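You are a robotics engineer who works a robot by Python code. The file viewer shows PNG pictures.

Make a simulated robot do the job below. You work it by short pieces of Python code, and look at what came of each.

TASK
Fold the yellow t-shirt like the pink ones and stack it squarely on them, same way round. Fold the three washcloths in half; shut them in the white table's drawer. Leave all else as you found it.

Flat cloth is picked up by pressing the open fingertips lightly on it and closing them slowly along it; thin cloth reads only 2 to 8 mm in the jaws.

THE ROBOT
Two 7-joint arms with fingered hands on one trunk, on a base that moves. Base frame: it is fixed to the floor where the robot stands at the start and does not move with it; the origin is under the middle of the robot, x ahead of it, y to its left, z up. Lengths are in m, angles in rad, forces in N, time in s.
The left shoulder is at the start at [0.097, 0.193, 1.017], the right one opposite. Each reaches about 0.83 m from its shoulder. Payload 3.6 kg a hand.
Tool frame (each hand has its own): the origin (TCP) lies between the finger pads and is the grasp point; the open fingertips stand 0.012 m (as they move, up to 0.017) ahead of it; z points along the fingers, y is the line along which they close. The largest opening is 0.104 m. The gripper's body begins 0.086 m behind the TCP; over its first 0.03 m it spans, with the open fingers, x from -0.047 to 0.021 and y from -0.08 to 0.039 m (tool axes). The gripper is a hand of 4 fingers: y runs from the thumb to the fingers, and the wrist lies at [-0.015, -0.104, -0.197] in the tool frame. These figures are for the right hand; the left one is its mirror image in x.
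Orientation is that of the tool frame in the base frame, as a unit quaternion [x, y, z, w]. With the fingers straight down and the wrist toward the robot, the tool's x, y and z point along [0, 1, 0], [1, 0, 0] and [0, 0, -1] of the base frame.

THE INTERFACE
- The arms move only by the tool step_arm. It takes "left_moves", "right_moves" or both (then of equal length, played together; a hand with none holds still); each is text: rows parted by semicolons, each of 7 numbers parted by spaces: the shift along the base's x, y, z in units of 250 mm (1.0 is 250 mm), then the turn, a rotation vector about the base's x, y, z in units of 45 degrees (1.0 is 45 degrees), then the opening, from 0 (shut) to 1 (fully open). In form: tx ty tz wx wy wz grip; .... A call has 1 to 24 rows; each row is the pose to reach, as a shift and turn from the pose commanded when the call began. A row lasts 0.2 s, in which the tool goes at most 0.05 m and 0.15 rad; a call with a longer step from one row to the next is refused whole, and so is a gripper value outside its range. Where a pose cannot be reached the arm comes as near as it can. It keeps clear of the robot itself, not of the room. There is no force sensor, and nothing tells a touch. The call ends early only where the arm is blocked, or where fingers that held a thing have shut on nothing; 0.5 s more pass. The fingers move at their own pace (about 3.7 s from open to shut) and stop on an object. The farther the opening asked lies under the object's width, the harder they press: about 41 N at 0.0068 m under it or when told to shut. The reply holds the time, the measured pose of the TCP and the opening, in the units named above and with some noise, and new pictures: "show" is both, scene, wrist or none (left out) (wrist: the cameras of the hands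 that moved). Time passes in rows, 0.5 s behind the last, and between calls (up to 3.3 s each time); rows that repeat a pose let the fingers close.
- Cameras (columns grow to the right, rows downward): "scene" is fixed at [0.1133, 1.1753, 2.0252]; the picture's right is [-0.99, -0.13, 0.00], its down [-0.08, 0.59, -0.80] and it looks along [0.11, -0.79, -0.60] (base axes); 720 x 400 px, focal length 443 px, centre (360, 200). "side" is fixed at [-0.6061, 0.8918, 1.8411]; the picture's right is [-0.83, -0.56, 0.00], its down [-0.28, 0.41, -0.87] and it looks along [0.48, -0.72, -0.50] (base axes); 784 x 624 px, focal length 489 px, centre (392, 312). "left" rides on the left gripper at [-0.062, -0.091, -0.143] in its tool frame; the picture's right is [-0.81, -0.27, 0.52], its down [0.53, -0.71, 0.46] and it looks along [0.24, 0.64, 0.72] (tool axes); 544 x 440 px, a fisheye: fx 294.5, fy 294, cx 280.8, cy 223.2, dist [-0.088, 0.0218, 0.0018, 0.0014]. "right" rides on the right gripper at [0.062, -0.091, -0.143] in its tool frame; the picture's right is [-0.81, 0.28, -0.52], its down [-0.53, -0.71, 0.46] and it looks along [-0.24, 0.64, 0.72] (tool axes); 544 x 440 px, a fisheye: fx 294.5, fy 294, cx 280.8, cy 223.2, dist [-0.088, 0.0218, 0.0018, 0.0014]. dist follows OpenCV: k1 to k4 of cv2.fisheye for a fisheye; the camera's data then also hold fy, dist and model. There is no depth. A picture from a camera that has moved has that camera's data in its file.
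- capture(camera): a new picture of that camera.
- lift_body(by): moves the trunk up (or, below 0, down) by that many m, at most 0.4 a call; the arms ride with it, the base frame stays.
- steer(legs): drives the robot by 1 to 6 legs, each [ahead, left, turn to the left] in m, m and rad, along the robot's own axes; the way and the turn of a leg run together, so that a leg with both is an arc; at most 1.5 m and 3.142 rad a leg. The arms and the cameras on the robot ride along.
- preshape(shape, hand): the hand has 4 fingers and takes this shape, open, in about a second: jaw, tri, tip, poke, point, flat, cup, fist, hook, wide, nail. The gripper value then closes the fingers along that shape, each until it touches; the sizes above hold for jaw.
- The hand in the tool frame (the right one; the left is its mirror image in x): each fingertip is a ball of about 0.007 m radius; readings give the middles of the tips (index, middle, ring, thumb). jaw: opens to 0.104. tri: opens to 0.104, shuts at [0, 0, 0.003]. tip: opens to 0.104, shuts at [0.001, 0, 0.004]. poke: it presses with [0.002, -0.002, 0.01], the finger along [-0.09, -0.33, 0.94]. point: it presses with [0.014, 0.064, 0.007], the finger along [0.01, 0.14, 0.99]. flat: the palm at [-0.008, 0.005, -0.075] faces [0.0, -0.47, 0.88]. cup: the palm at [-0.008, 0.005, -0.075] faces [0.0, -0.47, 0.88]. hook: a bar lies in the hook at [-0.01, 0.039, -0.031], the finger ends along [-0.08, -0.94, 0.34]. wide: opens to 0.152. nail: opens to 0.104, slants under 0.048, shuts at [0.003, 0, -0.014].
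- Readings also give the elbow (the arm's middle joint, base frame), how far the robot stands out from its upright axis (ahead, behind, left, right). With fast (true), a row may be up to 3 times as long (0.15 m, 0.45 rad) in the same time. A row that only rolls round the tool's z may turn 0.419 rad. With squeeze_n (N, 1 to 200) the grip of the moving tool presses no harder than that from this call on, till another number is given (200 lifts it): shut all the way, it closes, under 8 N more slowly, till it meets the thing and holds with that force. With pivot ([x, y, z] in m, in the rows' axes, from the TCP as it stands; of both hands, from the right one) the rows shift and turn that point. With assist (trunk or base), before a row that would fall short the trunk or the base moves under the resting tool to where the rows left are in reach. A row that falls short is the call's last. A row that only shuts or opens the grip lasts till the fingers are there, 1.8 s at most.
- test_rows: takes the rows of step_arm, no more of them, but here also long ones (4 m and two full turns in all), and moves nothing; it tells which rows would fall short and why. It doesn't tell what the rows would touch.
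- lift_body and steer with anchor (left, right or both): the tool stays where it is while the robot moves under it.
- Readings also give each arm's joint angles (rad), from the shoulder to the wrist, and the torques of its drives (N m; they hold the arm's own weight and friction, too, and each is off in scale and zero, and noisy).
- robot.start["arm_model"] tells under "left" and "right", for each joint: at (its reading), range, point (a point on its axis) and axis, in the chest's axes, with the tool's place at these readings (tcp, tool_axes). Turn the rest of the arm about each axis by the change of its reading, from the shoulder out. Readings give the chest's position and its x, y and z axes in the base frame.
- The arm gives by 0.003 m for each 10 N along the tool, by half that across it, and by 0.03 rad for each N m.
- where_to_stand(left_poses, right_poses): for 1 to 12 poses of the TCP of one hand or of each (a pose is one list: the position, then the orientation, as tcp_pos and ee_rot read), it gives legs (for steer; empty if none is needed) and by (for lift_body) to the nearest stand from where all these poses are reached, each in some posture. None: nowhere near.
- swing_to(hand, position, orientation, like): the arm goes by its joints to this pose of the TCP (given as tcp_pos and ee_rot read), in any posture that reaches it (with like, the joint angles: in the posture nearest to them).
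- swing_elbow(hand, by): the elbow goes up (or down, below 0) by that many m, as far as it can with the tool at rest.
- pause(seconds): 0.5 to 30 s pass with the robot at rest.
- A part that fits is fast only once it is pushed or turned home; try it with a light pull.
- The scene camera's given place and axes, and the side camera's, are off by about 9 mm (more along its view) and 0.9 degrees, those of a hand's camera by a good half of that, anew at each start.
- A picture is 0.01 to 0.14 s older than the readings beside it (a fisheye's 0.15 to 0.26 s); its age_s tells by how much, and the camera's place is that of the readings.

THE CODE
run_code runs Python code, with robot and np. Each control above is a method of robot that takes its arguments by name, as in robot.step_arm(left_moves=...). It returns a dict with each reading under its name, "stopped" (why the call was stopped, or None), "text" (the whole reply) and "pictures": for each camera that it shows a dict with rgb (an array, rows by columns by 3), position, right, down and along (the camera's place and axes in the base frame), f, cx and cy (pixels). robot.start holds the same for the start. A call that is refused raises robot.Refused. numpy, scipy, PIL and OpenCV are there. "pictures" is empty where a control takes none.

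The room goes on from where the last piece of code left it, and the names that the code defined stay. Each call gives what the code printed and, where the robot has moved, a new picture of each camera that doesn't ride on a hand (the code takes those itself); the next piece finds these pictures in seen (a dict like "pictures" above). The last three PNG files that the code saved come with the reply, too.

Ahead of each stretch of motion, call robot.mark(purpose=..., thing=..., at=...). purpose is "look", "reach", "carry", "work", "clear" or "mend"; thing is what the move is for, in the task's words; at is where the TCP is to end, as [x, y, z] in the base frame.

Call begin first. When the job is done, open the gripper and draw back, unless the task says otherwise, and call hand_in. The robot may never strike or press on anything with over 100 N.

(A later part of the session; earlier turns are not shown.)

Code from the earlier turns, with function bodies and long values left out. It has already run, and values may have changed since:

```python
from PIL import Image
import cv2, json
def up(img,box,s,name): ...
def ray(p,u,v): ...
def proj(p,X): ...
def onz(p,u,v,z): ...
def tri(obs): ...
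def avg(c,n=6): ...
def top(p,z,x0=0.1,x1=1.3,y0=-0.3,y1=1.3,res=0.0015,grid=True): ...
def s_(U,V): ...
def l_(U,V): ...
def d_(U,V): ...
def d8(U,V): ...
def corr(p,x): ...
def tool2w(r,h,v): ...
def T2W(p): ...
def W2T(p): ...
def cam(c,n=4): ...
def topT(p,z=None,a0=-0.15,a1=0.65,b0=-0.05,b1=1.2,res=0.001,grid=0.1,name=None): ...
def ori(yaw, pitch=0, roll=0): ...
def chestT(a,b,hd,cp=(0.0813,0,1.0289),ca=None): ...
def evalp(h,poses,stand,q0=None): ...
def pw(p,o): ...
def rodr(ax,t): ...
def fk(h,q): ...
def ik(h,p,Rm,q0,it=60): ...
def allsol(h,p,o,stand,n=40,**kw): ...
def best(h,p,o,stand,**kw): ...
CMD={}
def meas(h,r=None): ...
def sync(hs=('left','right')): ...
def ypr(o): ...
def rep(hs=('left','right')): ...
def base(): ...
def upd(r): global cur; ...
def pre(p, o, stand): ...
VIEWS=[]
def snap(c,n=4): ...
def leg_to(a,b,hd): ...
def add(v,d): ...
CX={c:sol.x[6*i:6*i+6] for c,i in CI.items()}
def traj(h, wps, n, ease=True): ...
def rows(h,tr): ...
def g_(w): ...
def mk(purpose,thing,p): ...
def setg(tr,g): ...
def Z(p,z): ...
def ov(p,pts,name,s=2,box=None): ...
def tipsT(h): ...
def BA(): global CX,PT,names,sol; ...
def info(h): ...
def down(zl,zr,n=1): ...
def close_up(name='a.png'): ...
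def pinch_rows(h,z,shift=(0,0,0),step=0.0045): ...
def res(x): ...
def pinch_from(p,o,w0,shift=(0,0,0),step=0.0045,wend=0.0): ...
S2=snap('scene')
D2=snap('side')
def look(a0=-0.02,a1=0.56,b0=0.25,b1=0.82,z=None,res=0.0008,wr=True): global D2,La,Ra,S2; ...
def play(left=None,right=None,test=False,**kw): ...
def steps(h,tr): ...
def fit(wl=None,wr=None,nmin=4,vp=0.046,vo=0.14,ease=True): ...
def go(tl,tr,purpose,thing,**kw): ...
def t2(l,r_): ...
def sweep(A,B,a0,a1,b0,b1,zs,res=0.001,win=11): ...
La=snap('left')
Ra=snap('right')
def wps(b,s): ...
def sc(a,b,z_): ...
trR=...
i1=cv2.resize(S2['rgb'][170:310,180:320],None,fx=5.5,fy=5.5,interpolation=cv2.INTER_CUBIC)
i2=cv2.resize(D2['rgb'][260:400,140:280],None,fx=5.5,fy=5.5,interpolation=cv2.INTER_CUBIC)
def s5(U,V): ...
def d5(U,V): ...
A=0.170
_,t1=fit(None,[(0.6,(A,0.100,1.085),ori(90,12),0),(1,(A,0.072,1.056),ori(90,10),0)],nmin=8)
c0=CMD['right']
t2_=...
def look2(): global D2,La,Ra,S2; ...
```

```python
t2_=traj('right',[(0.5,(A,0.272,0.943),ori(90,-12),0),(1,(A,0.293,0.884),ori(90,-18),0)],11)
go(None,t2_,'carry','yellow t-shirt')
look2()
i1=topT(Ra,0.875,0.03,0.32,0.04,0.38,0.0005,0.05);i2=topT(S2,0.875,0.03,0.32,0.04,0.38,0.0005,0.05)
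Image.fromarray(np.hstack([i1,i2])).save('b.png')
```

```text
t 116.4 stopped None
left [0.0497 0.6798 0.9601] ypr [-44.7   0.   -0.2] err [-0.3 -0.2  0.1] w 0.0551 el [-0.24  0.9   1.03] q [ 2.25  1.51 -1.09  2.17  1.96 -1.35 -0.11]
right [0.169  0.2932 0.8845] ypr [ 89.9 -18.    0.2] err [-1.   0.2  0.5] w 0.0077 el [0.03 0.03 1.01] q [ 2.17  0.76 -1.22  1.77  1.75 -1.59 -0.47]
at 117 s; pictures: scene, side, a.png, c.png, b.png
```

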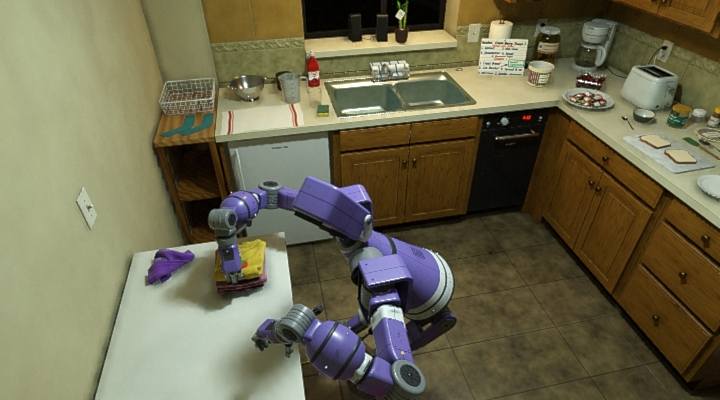

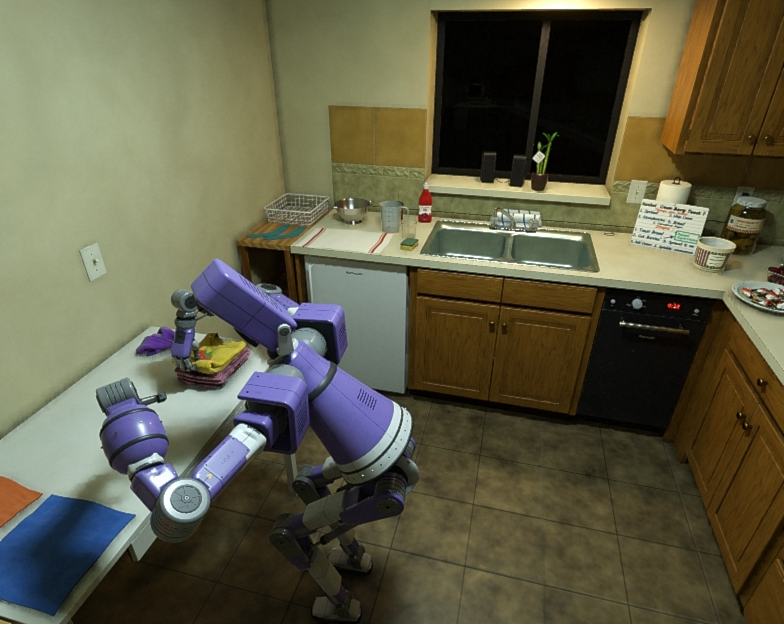

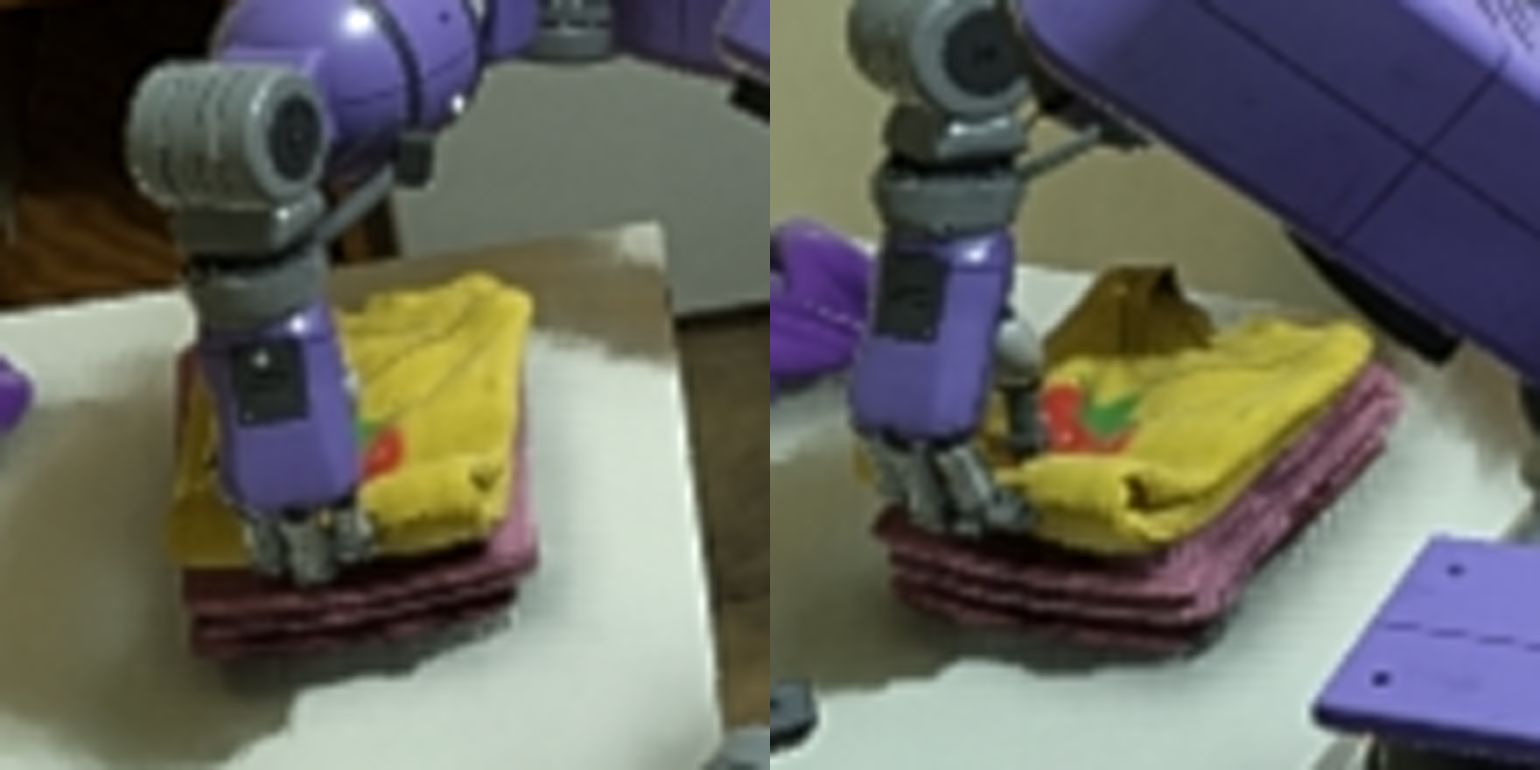

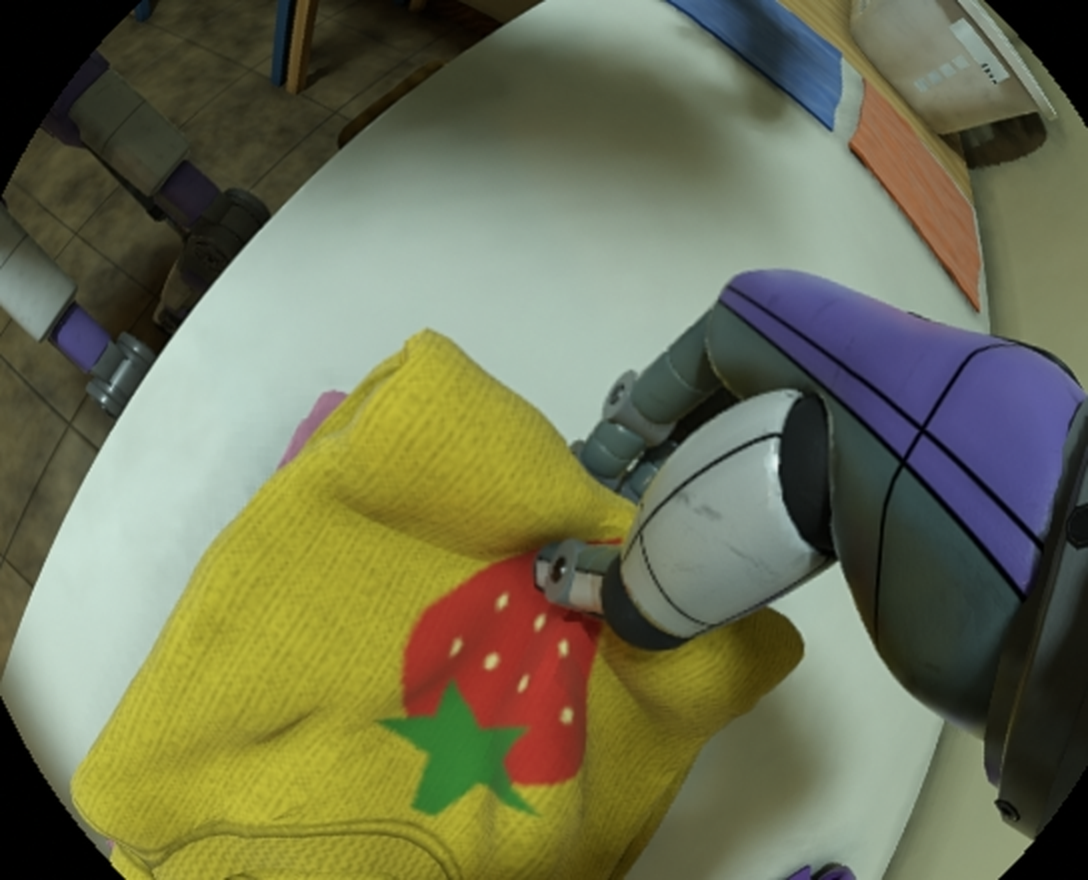

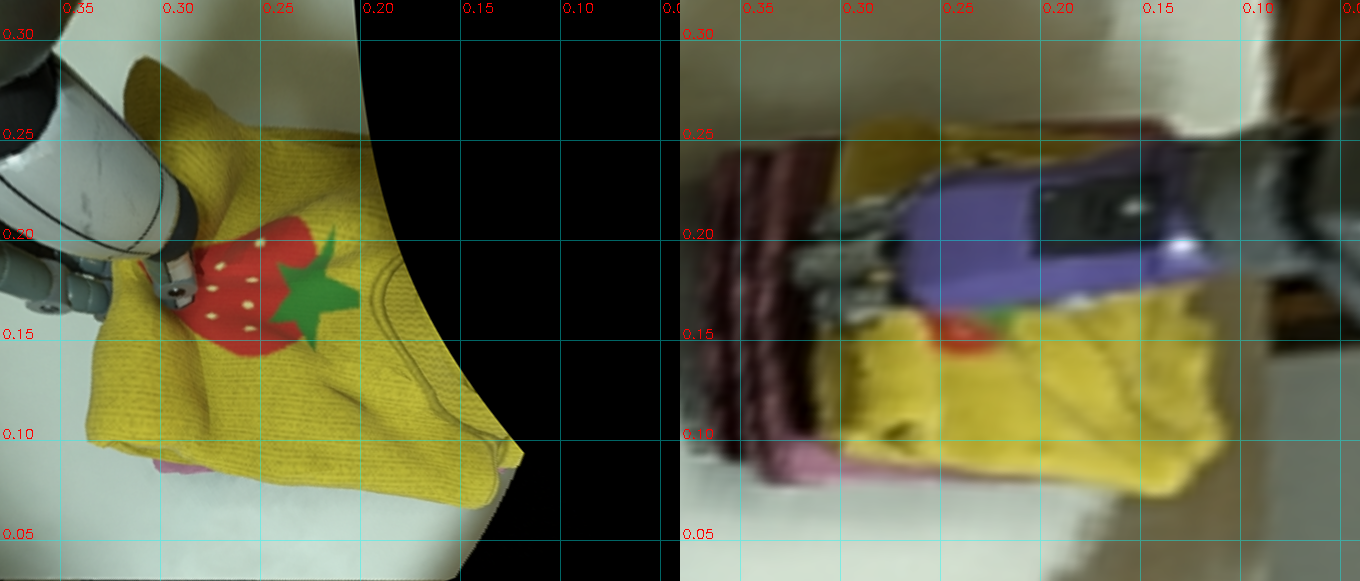

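```python
def s7(U,V):return (S2,190+U/7,200+V/7)
def d7(U,V):return (D2,160+(U-770)/7,295+V/7)
for nm,ob in dict(nearsh=[s7(524,295),d7(1362,330),(Ra,85/2,805/2)],stem=[d7(1140,392),(Ra,425/2,812/2)],foldnear=[s7(478,478),d7(1135,490),(Ra,425/2,335/2)],foldfar=[s7(170,560),(Ra,800/2,645/2)]).items():
    X,e=tri(ob);print(nm,W2T(X),e)
for z_ in (0.88,0.90,0.92): print(z_,W2T(onz(*d7(1168,268),z_)))
up(La['rgb'],(280,0,420,110),8,'b.png')
```

```text
nearsh [0.075  0.1485 0.8941] [0.0034, 0.0059, 0.0028]
stem [0.1674 0.2027 0.8828] [0.001, 0.001]
foldnear [0.0993 0.3123 0.9146] [0.0028, 0.0056, 0.0045]
foldfar [0.2582 0.3059 0.8948] [0.0063, 0.0063]
0.88 [0.2202 0.0913 0.88  ]
0.9 [0.1991 0.1189 0.9   ]
0.92 [0.178  0.1465 0.92  ]
at 117 s; pictures: b.png
```

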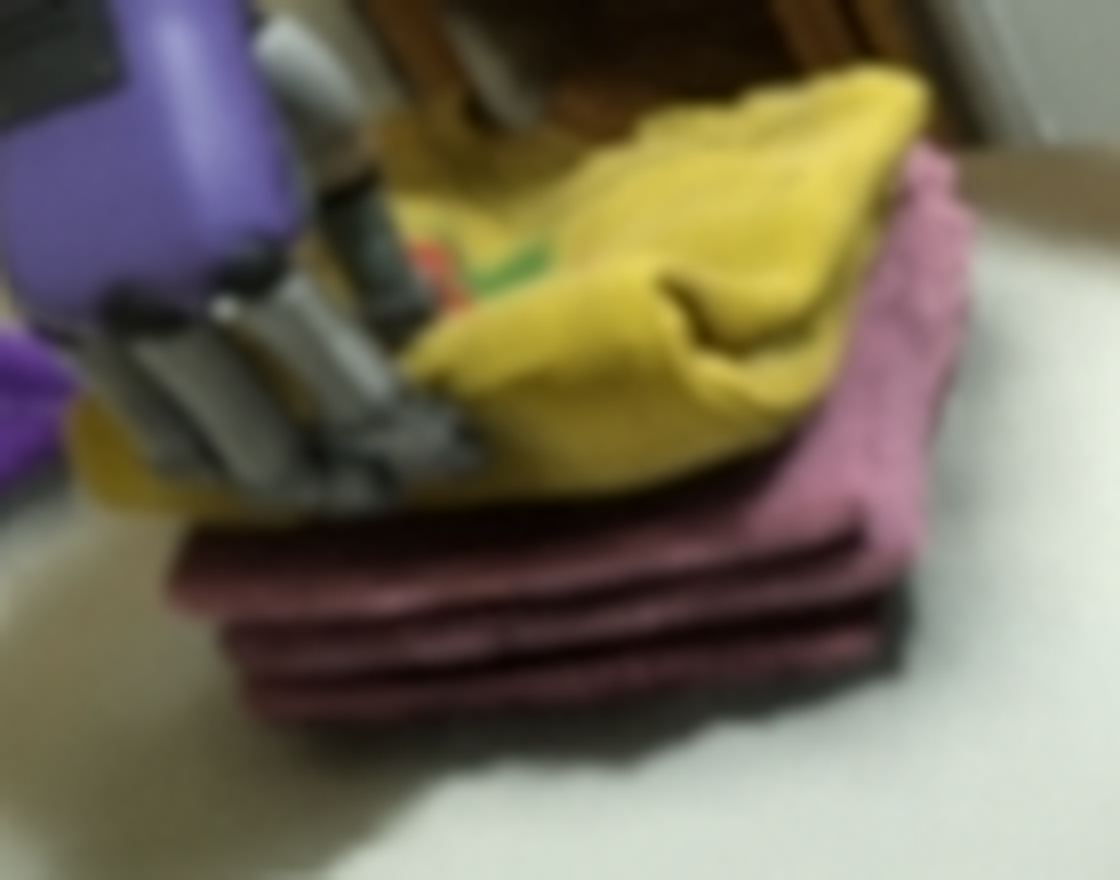

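```python
t2_=traj('right',[(0.15,(A,0.289,0.879),ori(90,-20),g_(0.014)),(0.6,(A,0.298,0.884),ori(90,-18),g_(0.058)),(1,(A,0.305,0.955),ori(90,-8),g_(0.06))],14,ease=False)
go(None,t2_,'clear','yellow t-shirt')
look2()
i1=topT(Ra,0.875,0.03,0.32,0.04,0.38,0.0005,0.05);i2=topT(S2,0.875,0.03,0.32,0.04,0.38,0.0005,0.05)
Image.fromarray(np.hstack([i1,i2])).save('b.png')
```

```text
t 119.9 stopped None
left [0.0498 0.6797 0.9602] ypr [-44.7   0.   -0.2] err [-0.2 -0.3  0.2] w 0.0551 el [-0.23  0.9   1.03] q [ 2.26  1.5  -1.08  2.17  1.96 -1.35 -0.11]
right [0.169  0.3053 0.956 ] ypr [89.9 -8.   0.1] err [-1.   0.3  1. ] w 0.0588 el [0.03 0.03 1.03] q [ 2.24  0.77 -1.11  1.7   1.91 -1.6  -0.48]
at 120 s; pictures: scene, side, a.png, c.png, b.png
```

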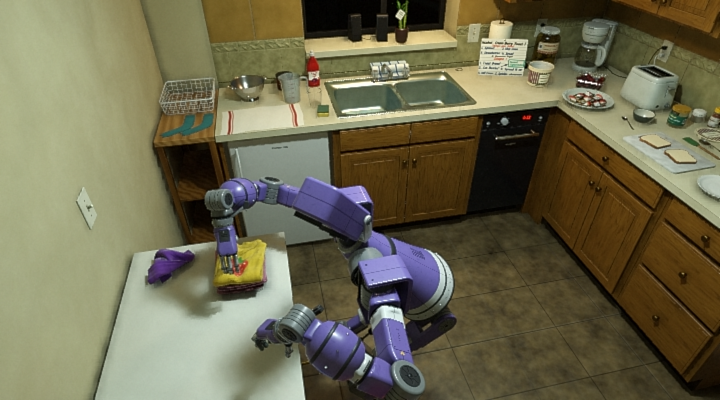

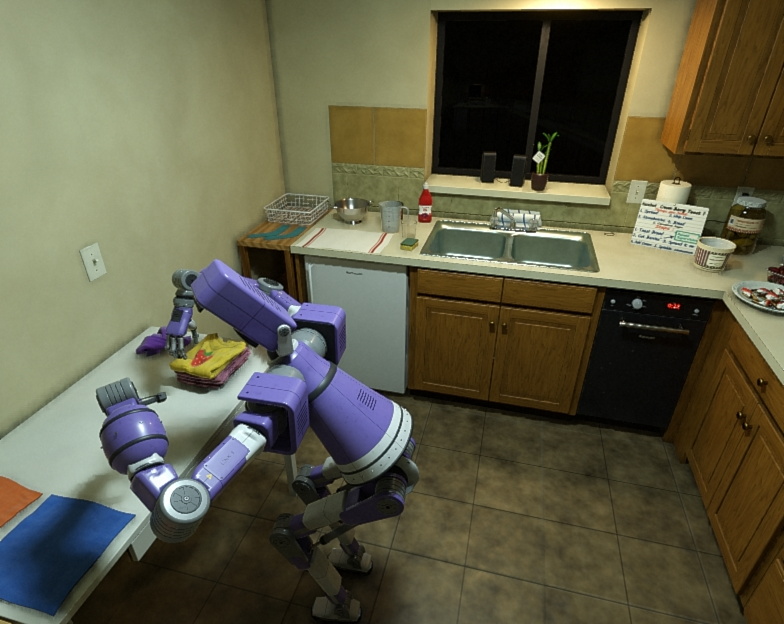

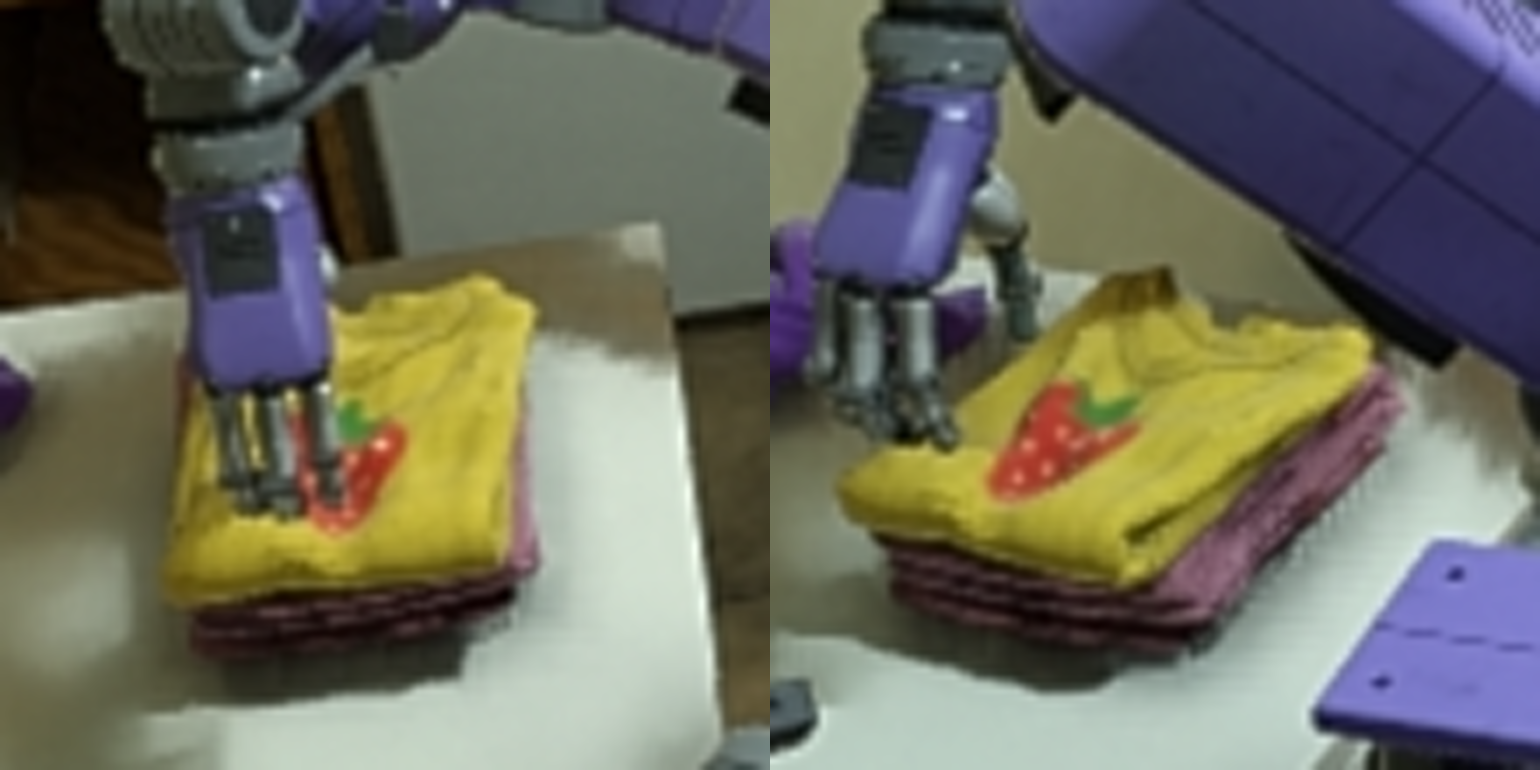

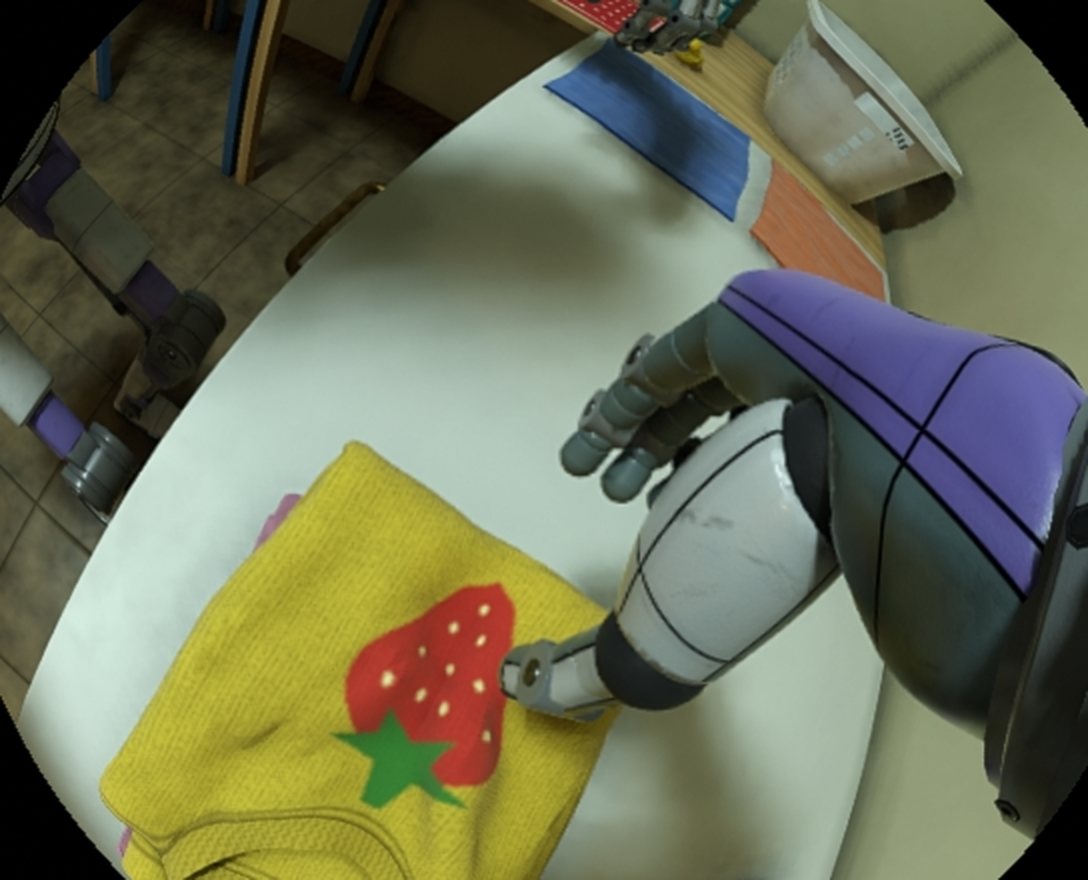

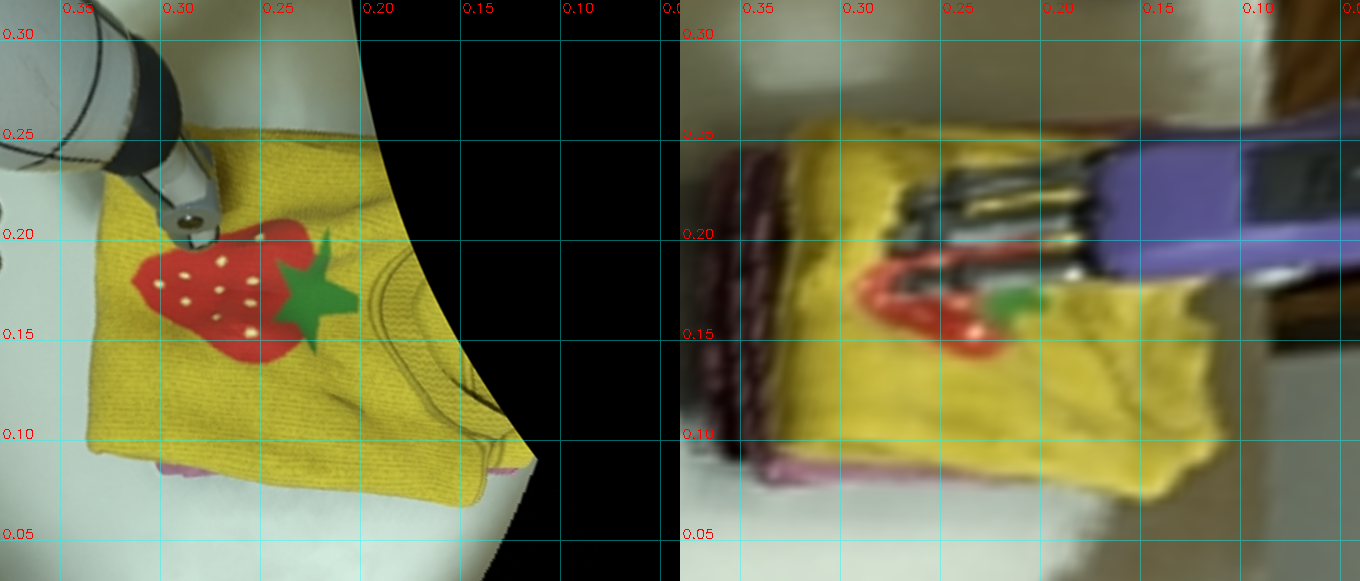

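```python
_,t1=fit(None,[(1,(0.19,0.185,0.955),ori(88,-14),g_(0.06))],nmin=6)
go(None,t1,'reach','yellow t-shirt')
look2()
i1=topT(Ra,0.88,0.03,0.32,0.04,0.38,0.0005,0.05);i2=topT(S2,0.88,0.03,0.32,0.04,0.38,0.0005,0.05)
Image.fromarray(np.hstack([i1,i2])).save('b.png')
```

```text
t 121.5 stopped None
left [0.0497 0.6798 0.96  ] ypr [-44.7  -0.1  -0.1] err [-0.3 -0.2  0. ] w 0.0551 el [-0.24  0.9   1.03] q [ 2.24  1.51 -1.09  2.18  1.96 -1.34 -0.12]
right [0.1887 0.1854 0.9557] ypr [ 87.9 -14.   -0.1] err [-1.3  0.4  0.7] w 0.0588 el [-0.01 -0.02  1.04] q [ 2.24  0.94 -1.1   1.58  1.88 -1.76 -0.71]
at 121 s; pictures: scene, side, a.png, c.png, b.png
```

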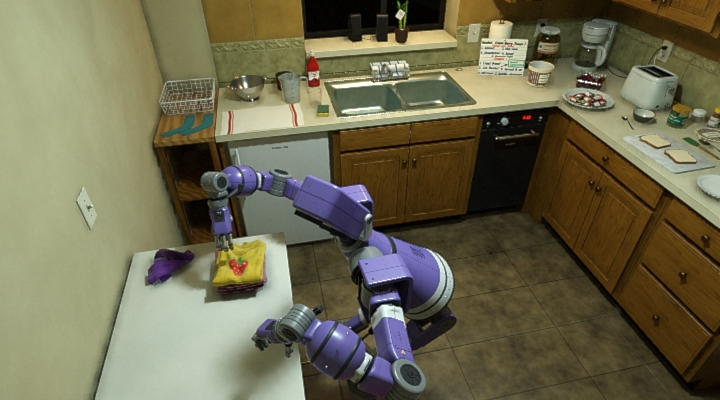

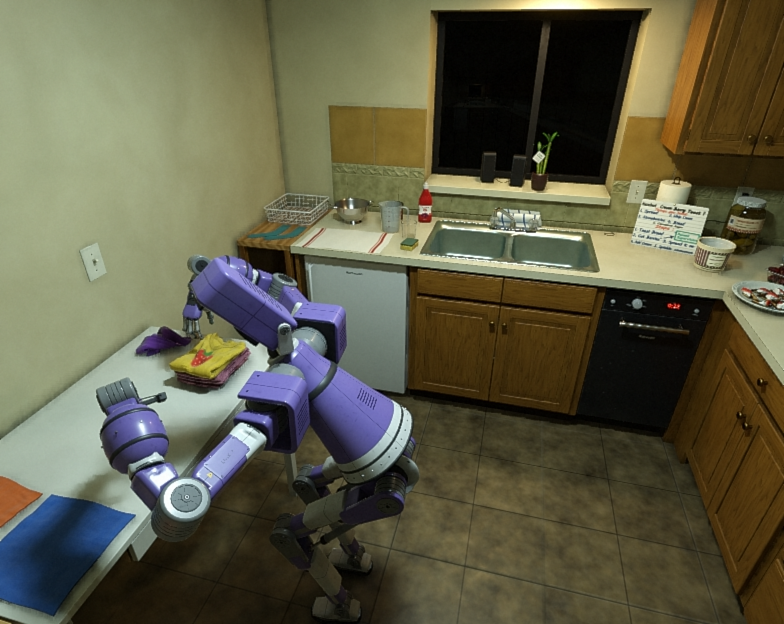

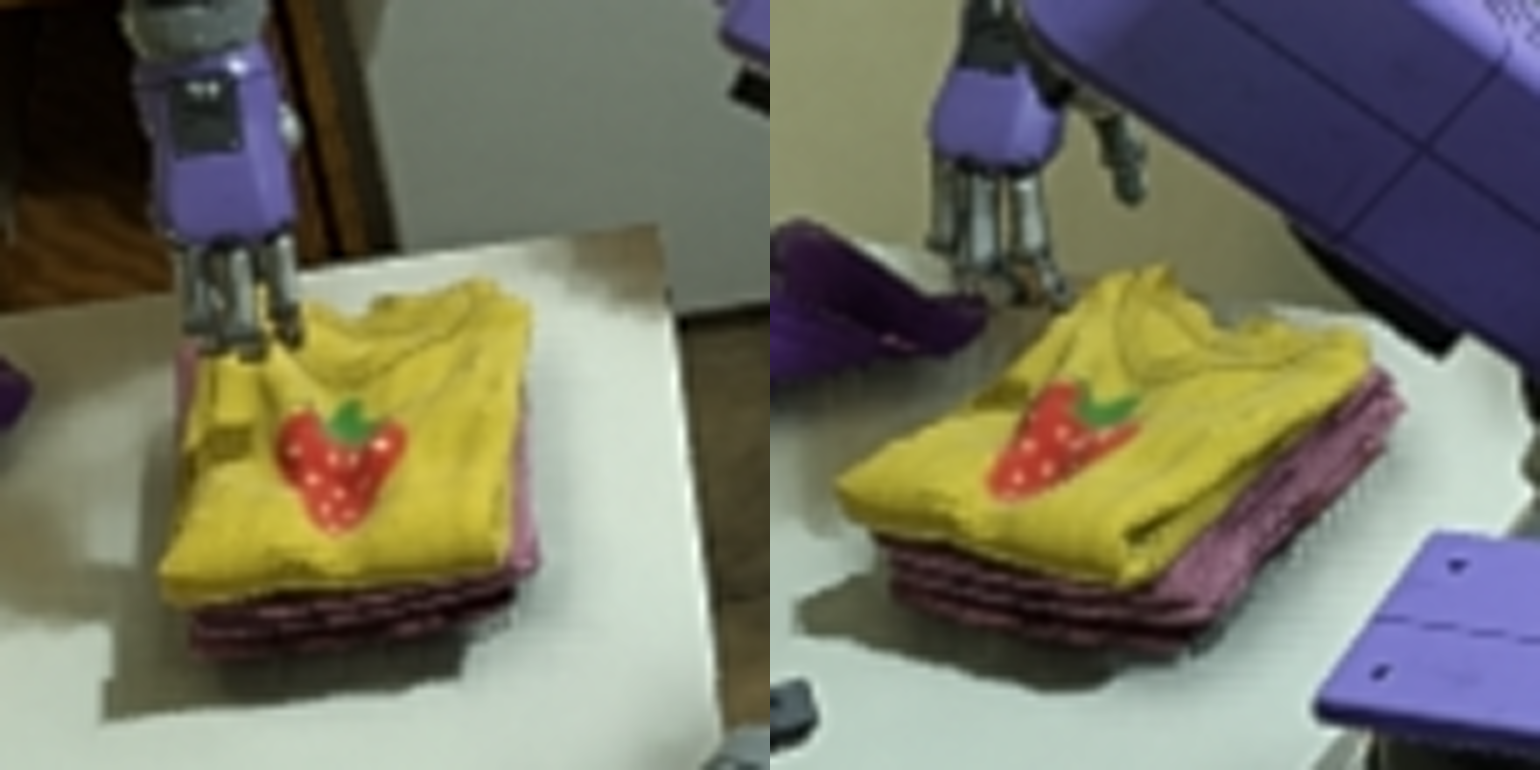

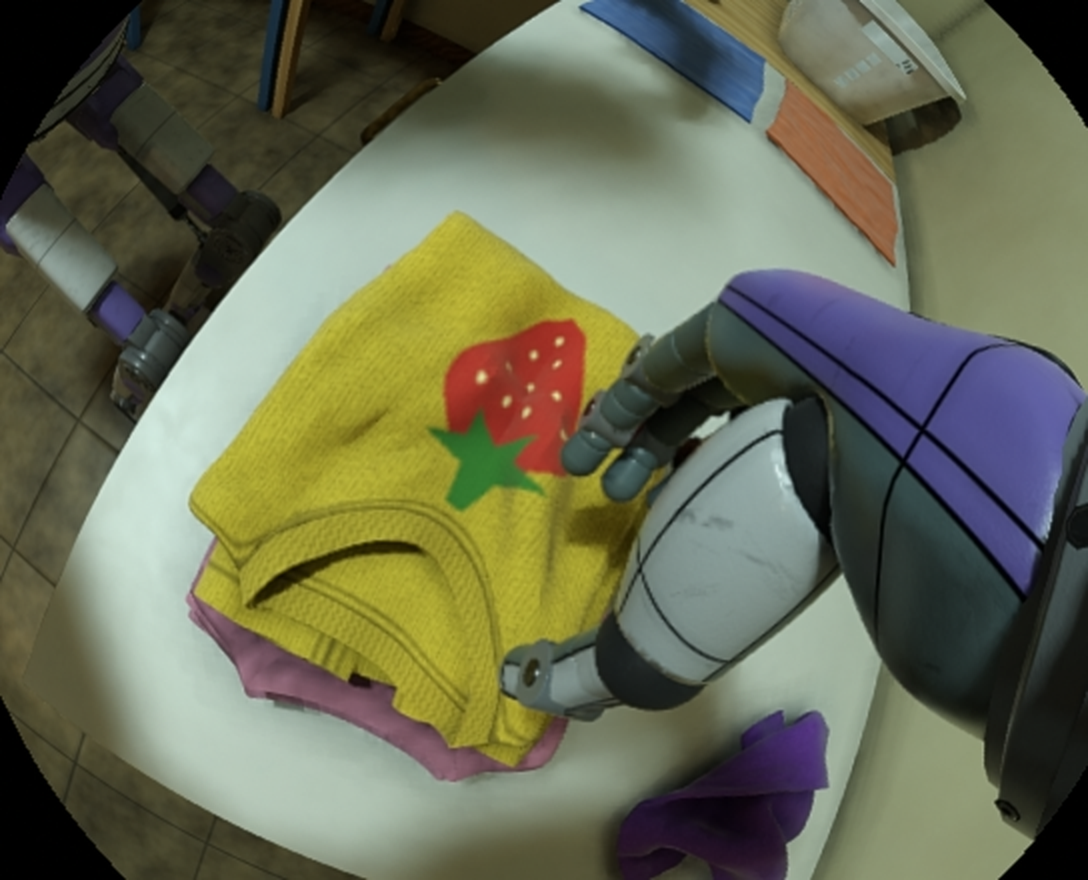

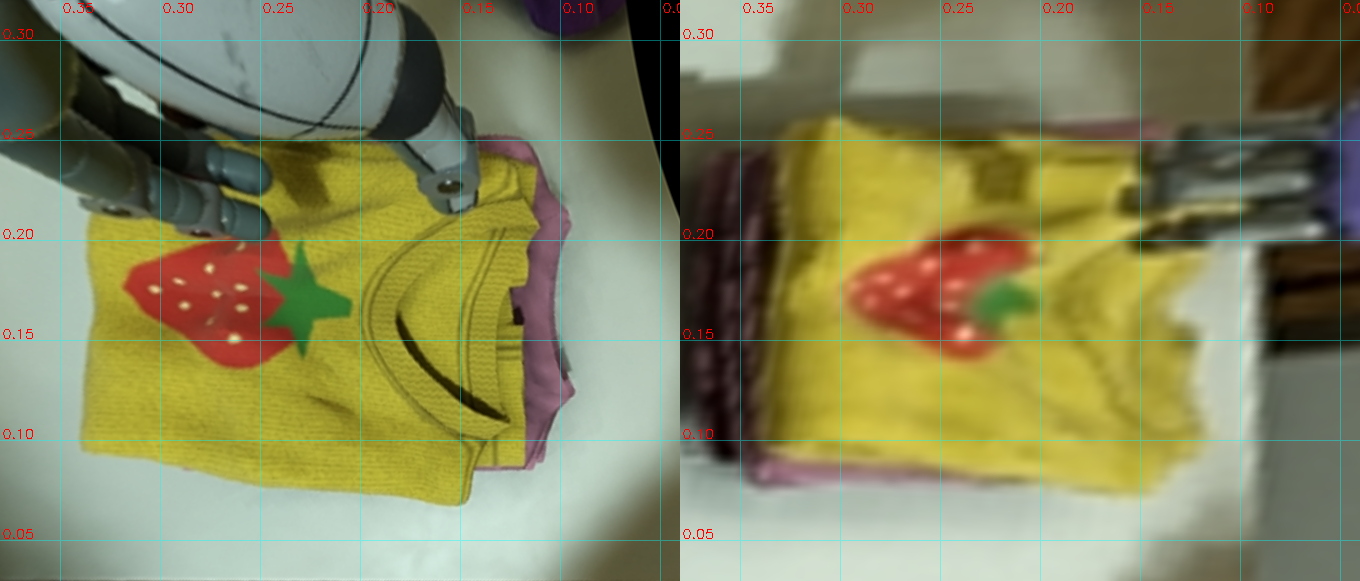

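```python
G=0.98
_,t1=fit(None,[(0.75,(0.160,0.182,0.935),ori(8,-2),G),(1,(0.158,0.180,0.879),ori(0,0),G)],nmin=14)
go(None,t1,'reach','yellow t-shirt')
t2_=traj('right',[(0.6,(0.173,0.154,0.879),ori(0,0),G),(1,(0.178,0.15,0.955),ori(0,0),G)],11,ease=False)
go(None,t2_,'work','yellow t-shirt')
look2()
i1=topT(Ra,0.88,0.03,0.32,0.04,0.38,0.0005,0.05);i2=topT(S2,0.88,0.03,0.32,0.04,0.38,0.0005,0.05)
Image.fromarray(np.hstack([i1,i2])).save('b.png')
```

```text
t 125.5 stopped None
left [0.0497 0.6798 0.9601] ypr [-44.7   0.   -0.2] err [-0.3 -0.2  0.1] w 0.0551 el [-0.23  0.9   1.03] q [ 2.25  1.51 -1.08  2.17  1.96 -1.35 -0.11]
right [0.1569 0.1804 0.8806] ypr [-0.   0.1  0.1] err [-1.1  0.4  1.6] w 0.0976 el [-0.09 -0.08  1.01] q [ 2.12  1.29 -1.22  2.33  1.15 -1.48  1.1 ]
t 128.4 stopped None
left [0.0497 0.6798 0.9601] ypr [-44.7   0.   -0.2] err [-0.3 -0.2  0.1] w 0.0551 el [-0.23  0.9   1.03] q [ 2.25  1.51 -1.08  2.17  1.96 -1.35 -0.11]
right [0.1766 0.1505 0.9558] ypr [0.  0.  0.2] err [-1.4  0.5  0.8] w 0.0976 el [-0.09 -0.07  1.03] q [ 2.28  1.26 -1.14  2.15  1.33 -1.58  0.91]
at 129 s; pictures: scene, side, a.png, c.png, b.png
```

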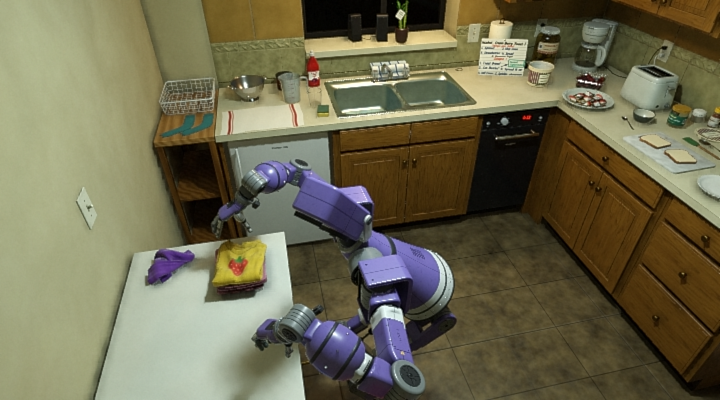

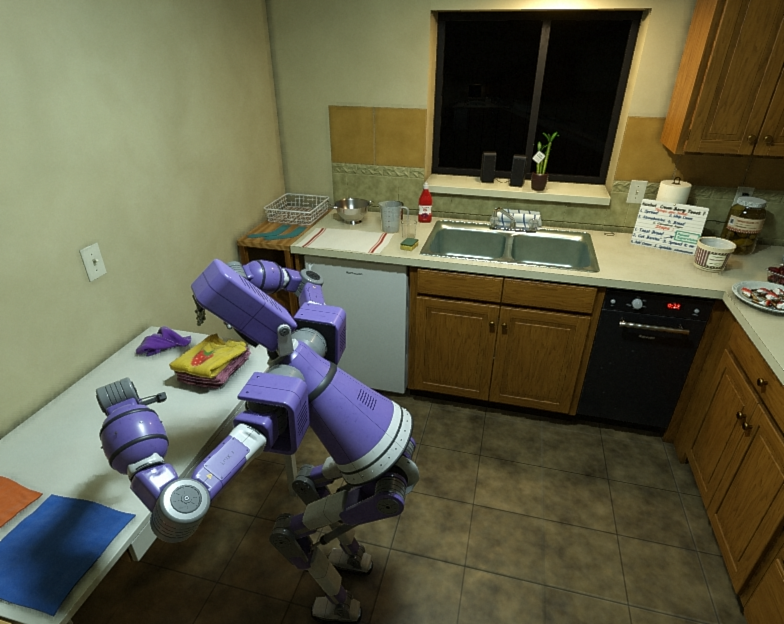

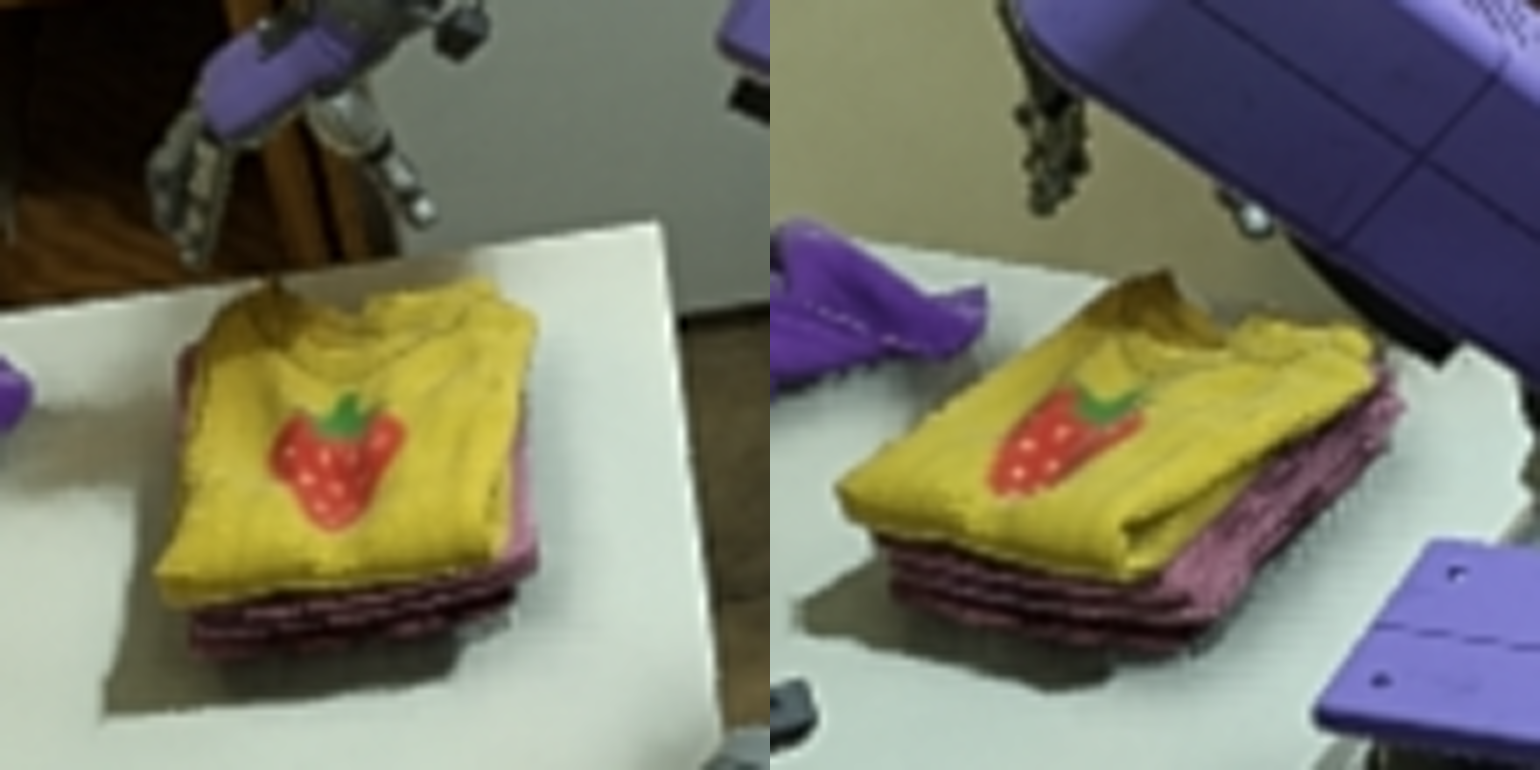

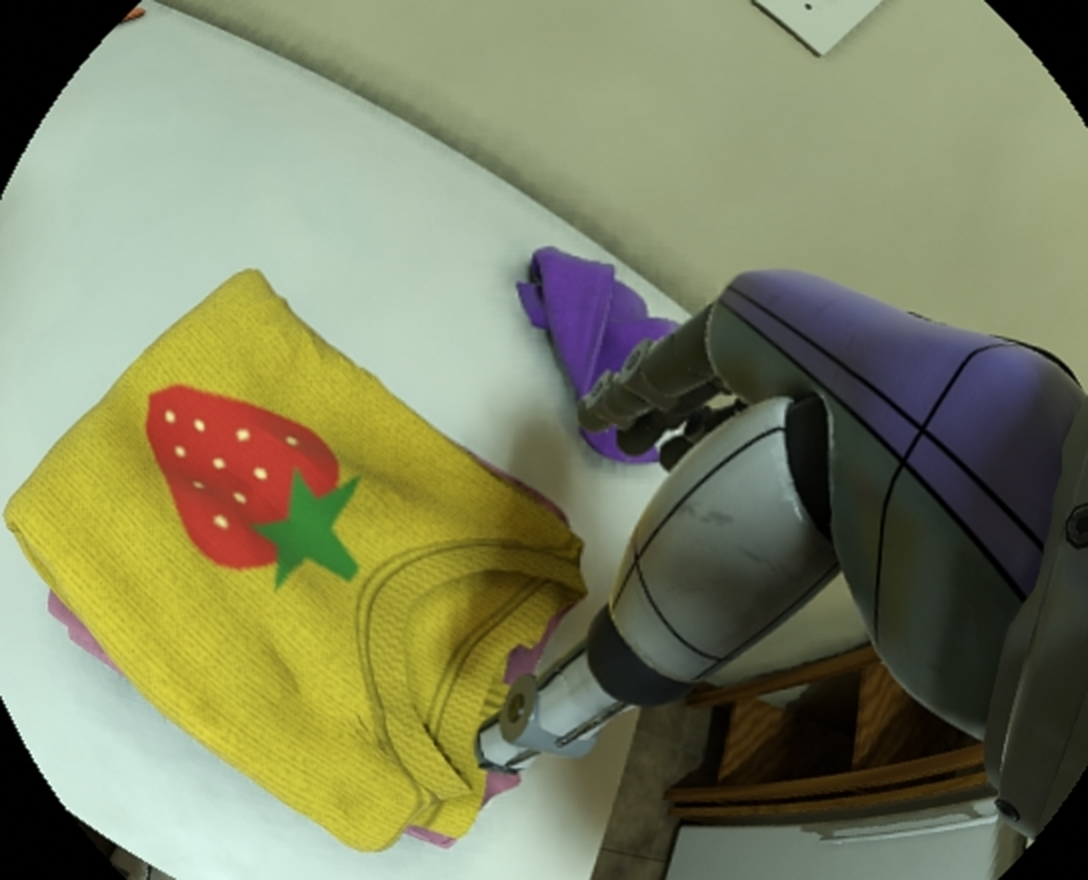

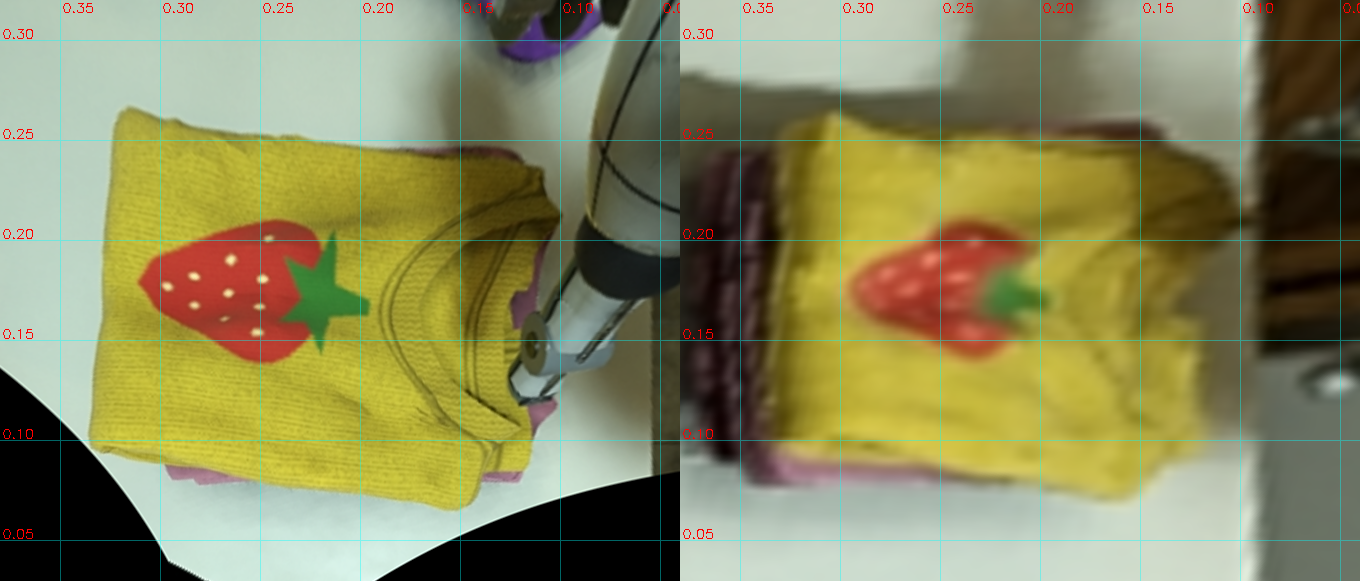

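```python
def crop_at(p,X,rad,size=500):
    uv=proj(p,T2W(X)); d=np.linalg.norm(T2W(X)-p['position']); r_=p['f']*rad/d
    M=np.array([[size/(2*r_),0,size/2-uv[0]*size/(2*r_)+0.5*size/(2*r_)-0.5],[0,size/(2*r_),size/2-uv[1]*size/(2*r_)+0.5*size/(2*r_)-0.5]])
    im=cv2.warpAffine(p['rgb'],M,(size,size),flags=cv2.INTER_CUBIC)
    return im,(lambda U,V:(p,uv[0]+(U-size/2)*2*r_/size,uv[1]+(V-size/2)*2*r_/size))
def bright(im,g=0.6): return (255*(im/255.)**g).astype(np.uint8)
def purple(im):
    f=im.astype(int); return (f[...,2]>f[...,1]+25)&(f[...,0]>f[...,1]+8)
Xp=(0.455,0.115,0.825)
cand=[]
for i,(c,p) in enumerate(VIEWS):
    if c in('left','right'):
        q=corr(p,CX[c]); uv=proj(q,T2W(Xp))
        if 20<uv[0]<524 and 10<uv[1]<440:
            im,_=crop_at(q,Xp,0.12,100); hsv=cv2.cvtColor(im,cv2.COLOR_RGB2HSV); m=((hsv[...,0]>128)&(hsv[...,0]<148)&(hsv[...,1]>140)).mean()
            cand.append((round(m,3),i,c,round(float(np.linalg.norm(T2W(Xp)-q['position'])),2),W2T(q['position']).round(2)))
cand.sort(reverse=True,key=lambda x:x[0]); 
for c in cand[:14]:print(c)
ims=[]
for m,i,c,d,_ in cand[:11]:
    im,_=crop_at(corr(VIEWS[i][1],CX[c]),Xp,0.13,400); im=bright(im); cv2.putText(im,f'{i}{c}',(5,20),0,0.7,(255,0,0),2); ims.append(im)
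ims.append(bright(crop_at(S2,Xp,0.13,400)[0]))
Image.fromarray(np.vstack([np.hstack(ims[k*4:k*4+4]) for k in range(3)])).save('a.png')
```

```text
(np.float64(0.108), 56, 'right', 0.45, array([0.25, 0.45, 1.05]))
(np.float64(0.095), 4, 'left', 0.51, array([0.24, 0.43, 1.17]))
(np.float64(0.094), 1, 'left', 0.62, array([-0.04,  0.25,  1.17]))
(np.float64(0.087), 100, 'right', 0.44, array([0.13, 0.14, 1.11]))
(np.float64(0.083), 95, 'left', 0.82, array([-0.05,  0.7 ,  1.1 ]))
(np.float64(0.081), 71, 'left', 0.82, array([-0.05,  0.7 ,  1.1 ]))
(np.float64(0.077), 103, 'left', 0.82, array([-0.05,  0.7 ,  1.1 ]))
(np.float64(0.076), 104, 'right', 0.46, array([0.09, 0.21, 1.1 ]))
(np.float64(0.071), 55, 'left', 0.53, array([0.25, 0.55, 1.05]))
(np.float64(0.07), 91, 'left', 0.82, array([-0.05,  0.7 ,  1.1 ]))
(np.float64(0.068), 39, 'left', 0.45, array([0.34, 0.51, 1.  ]))
(np.float64(0.064), 43, 'left', 0.45, array([0.28, 0.48, 1.02]))
(np.float64(0.061), 99, 'left', 0.82, array([-0.05,  0.7 ,  1.1 ]))
(np.float64(0.06), 79, 'left', 0.82, array([-0.05,  0.7 ,  1.1 ]))
at 129 s; pictures: a.png
```

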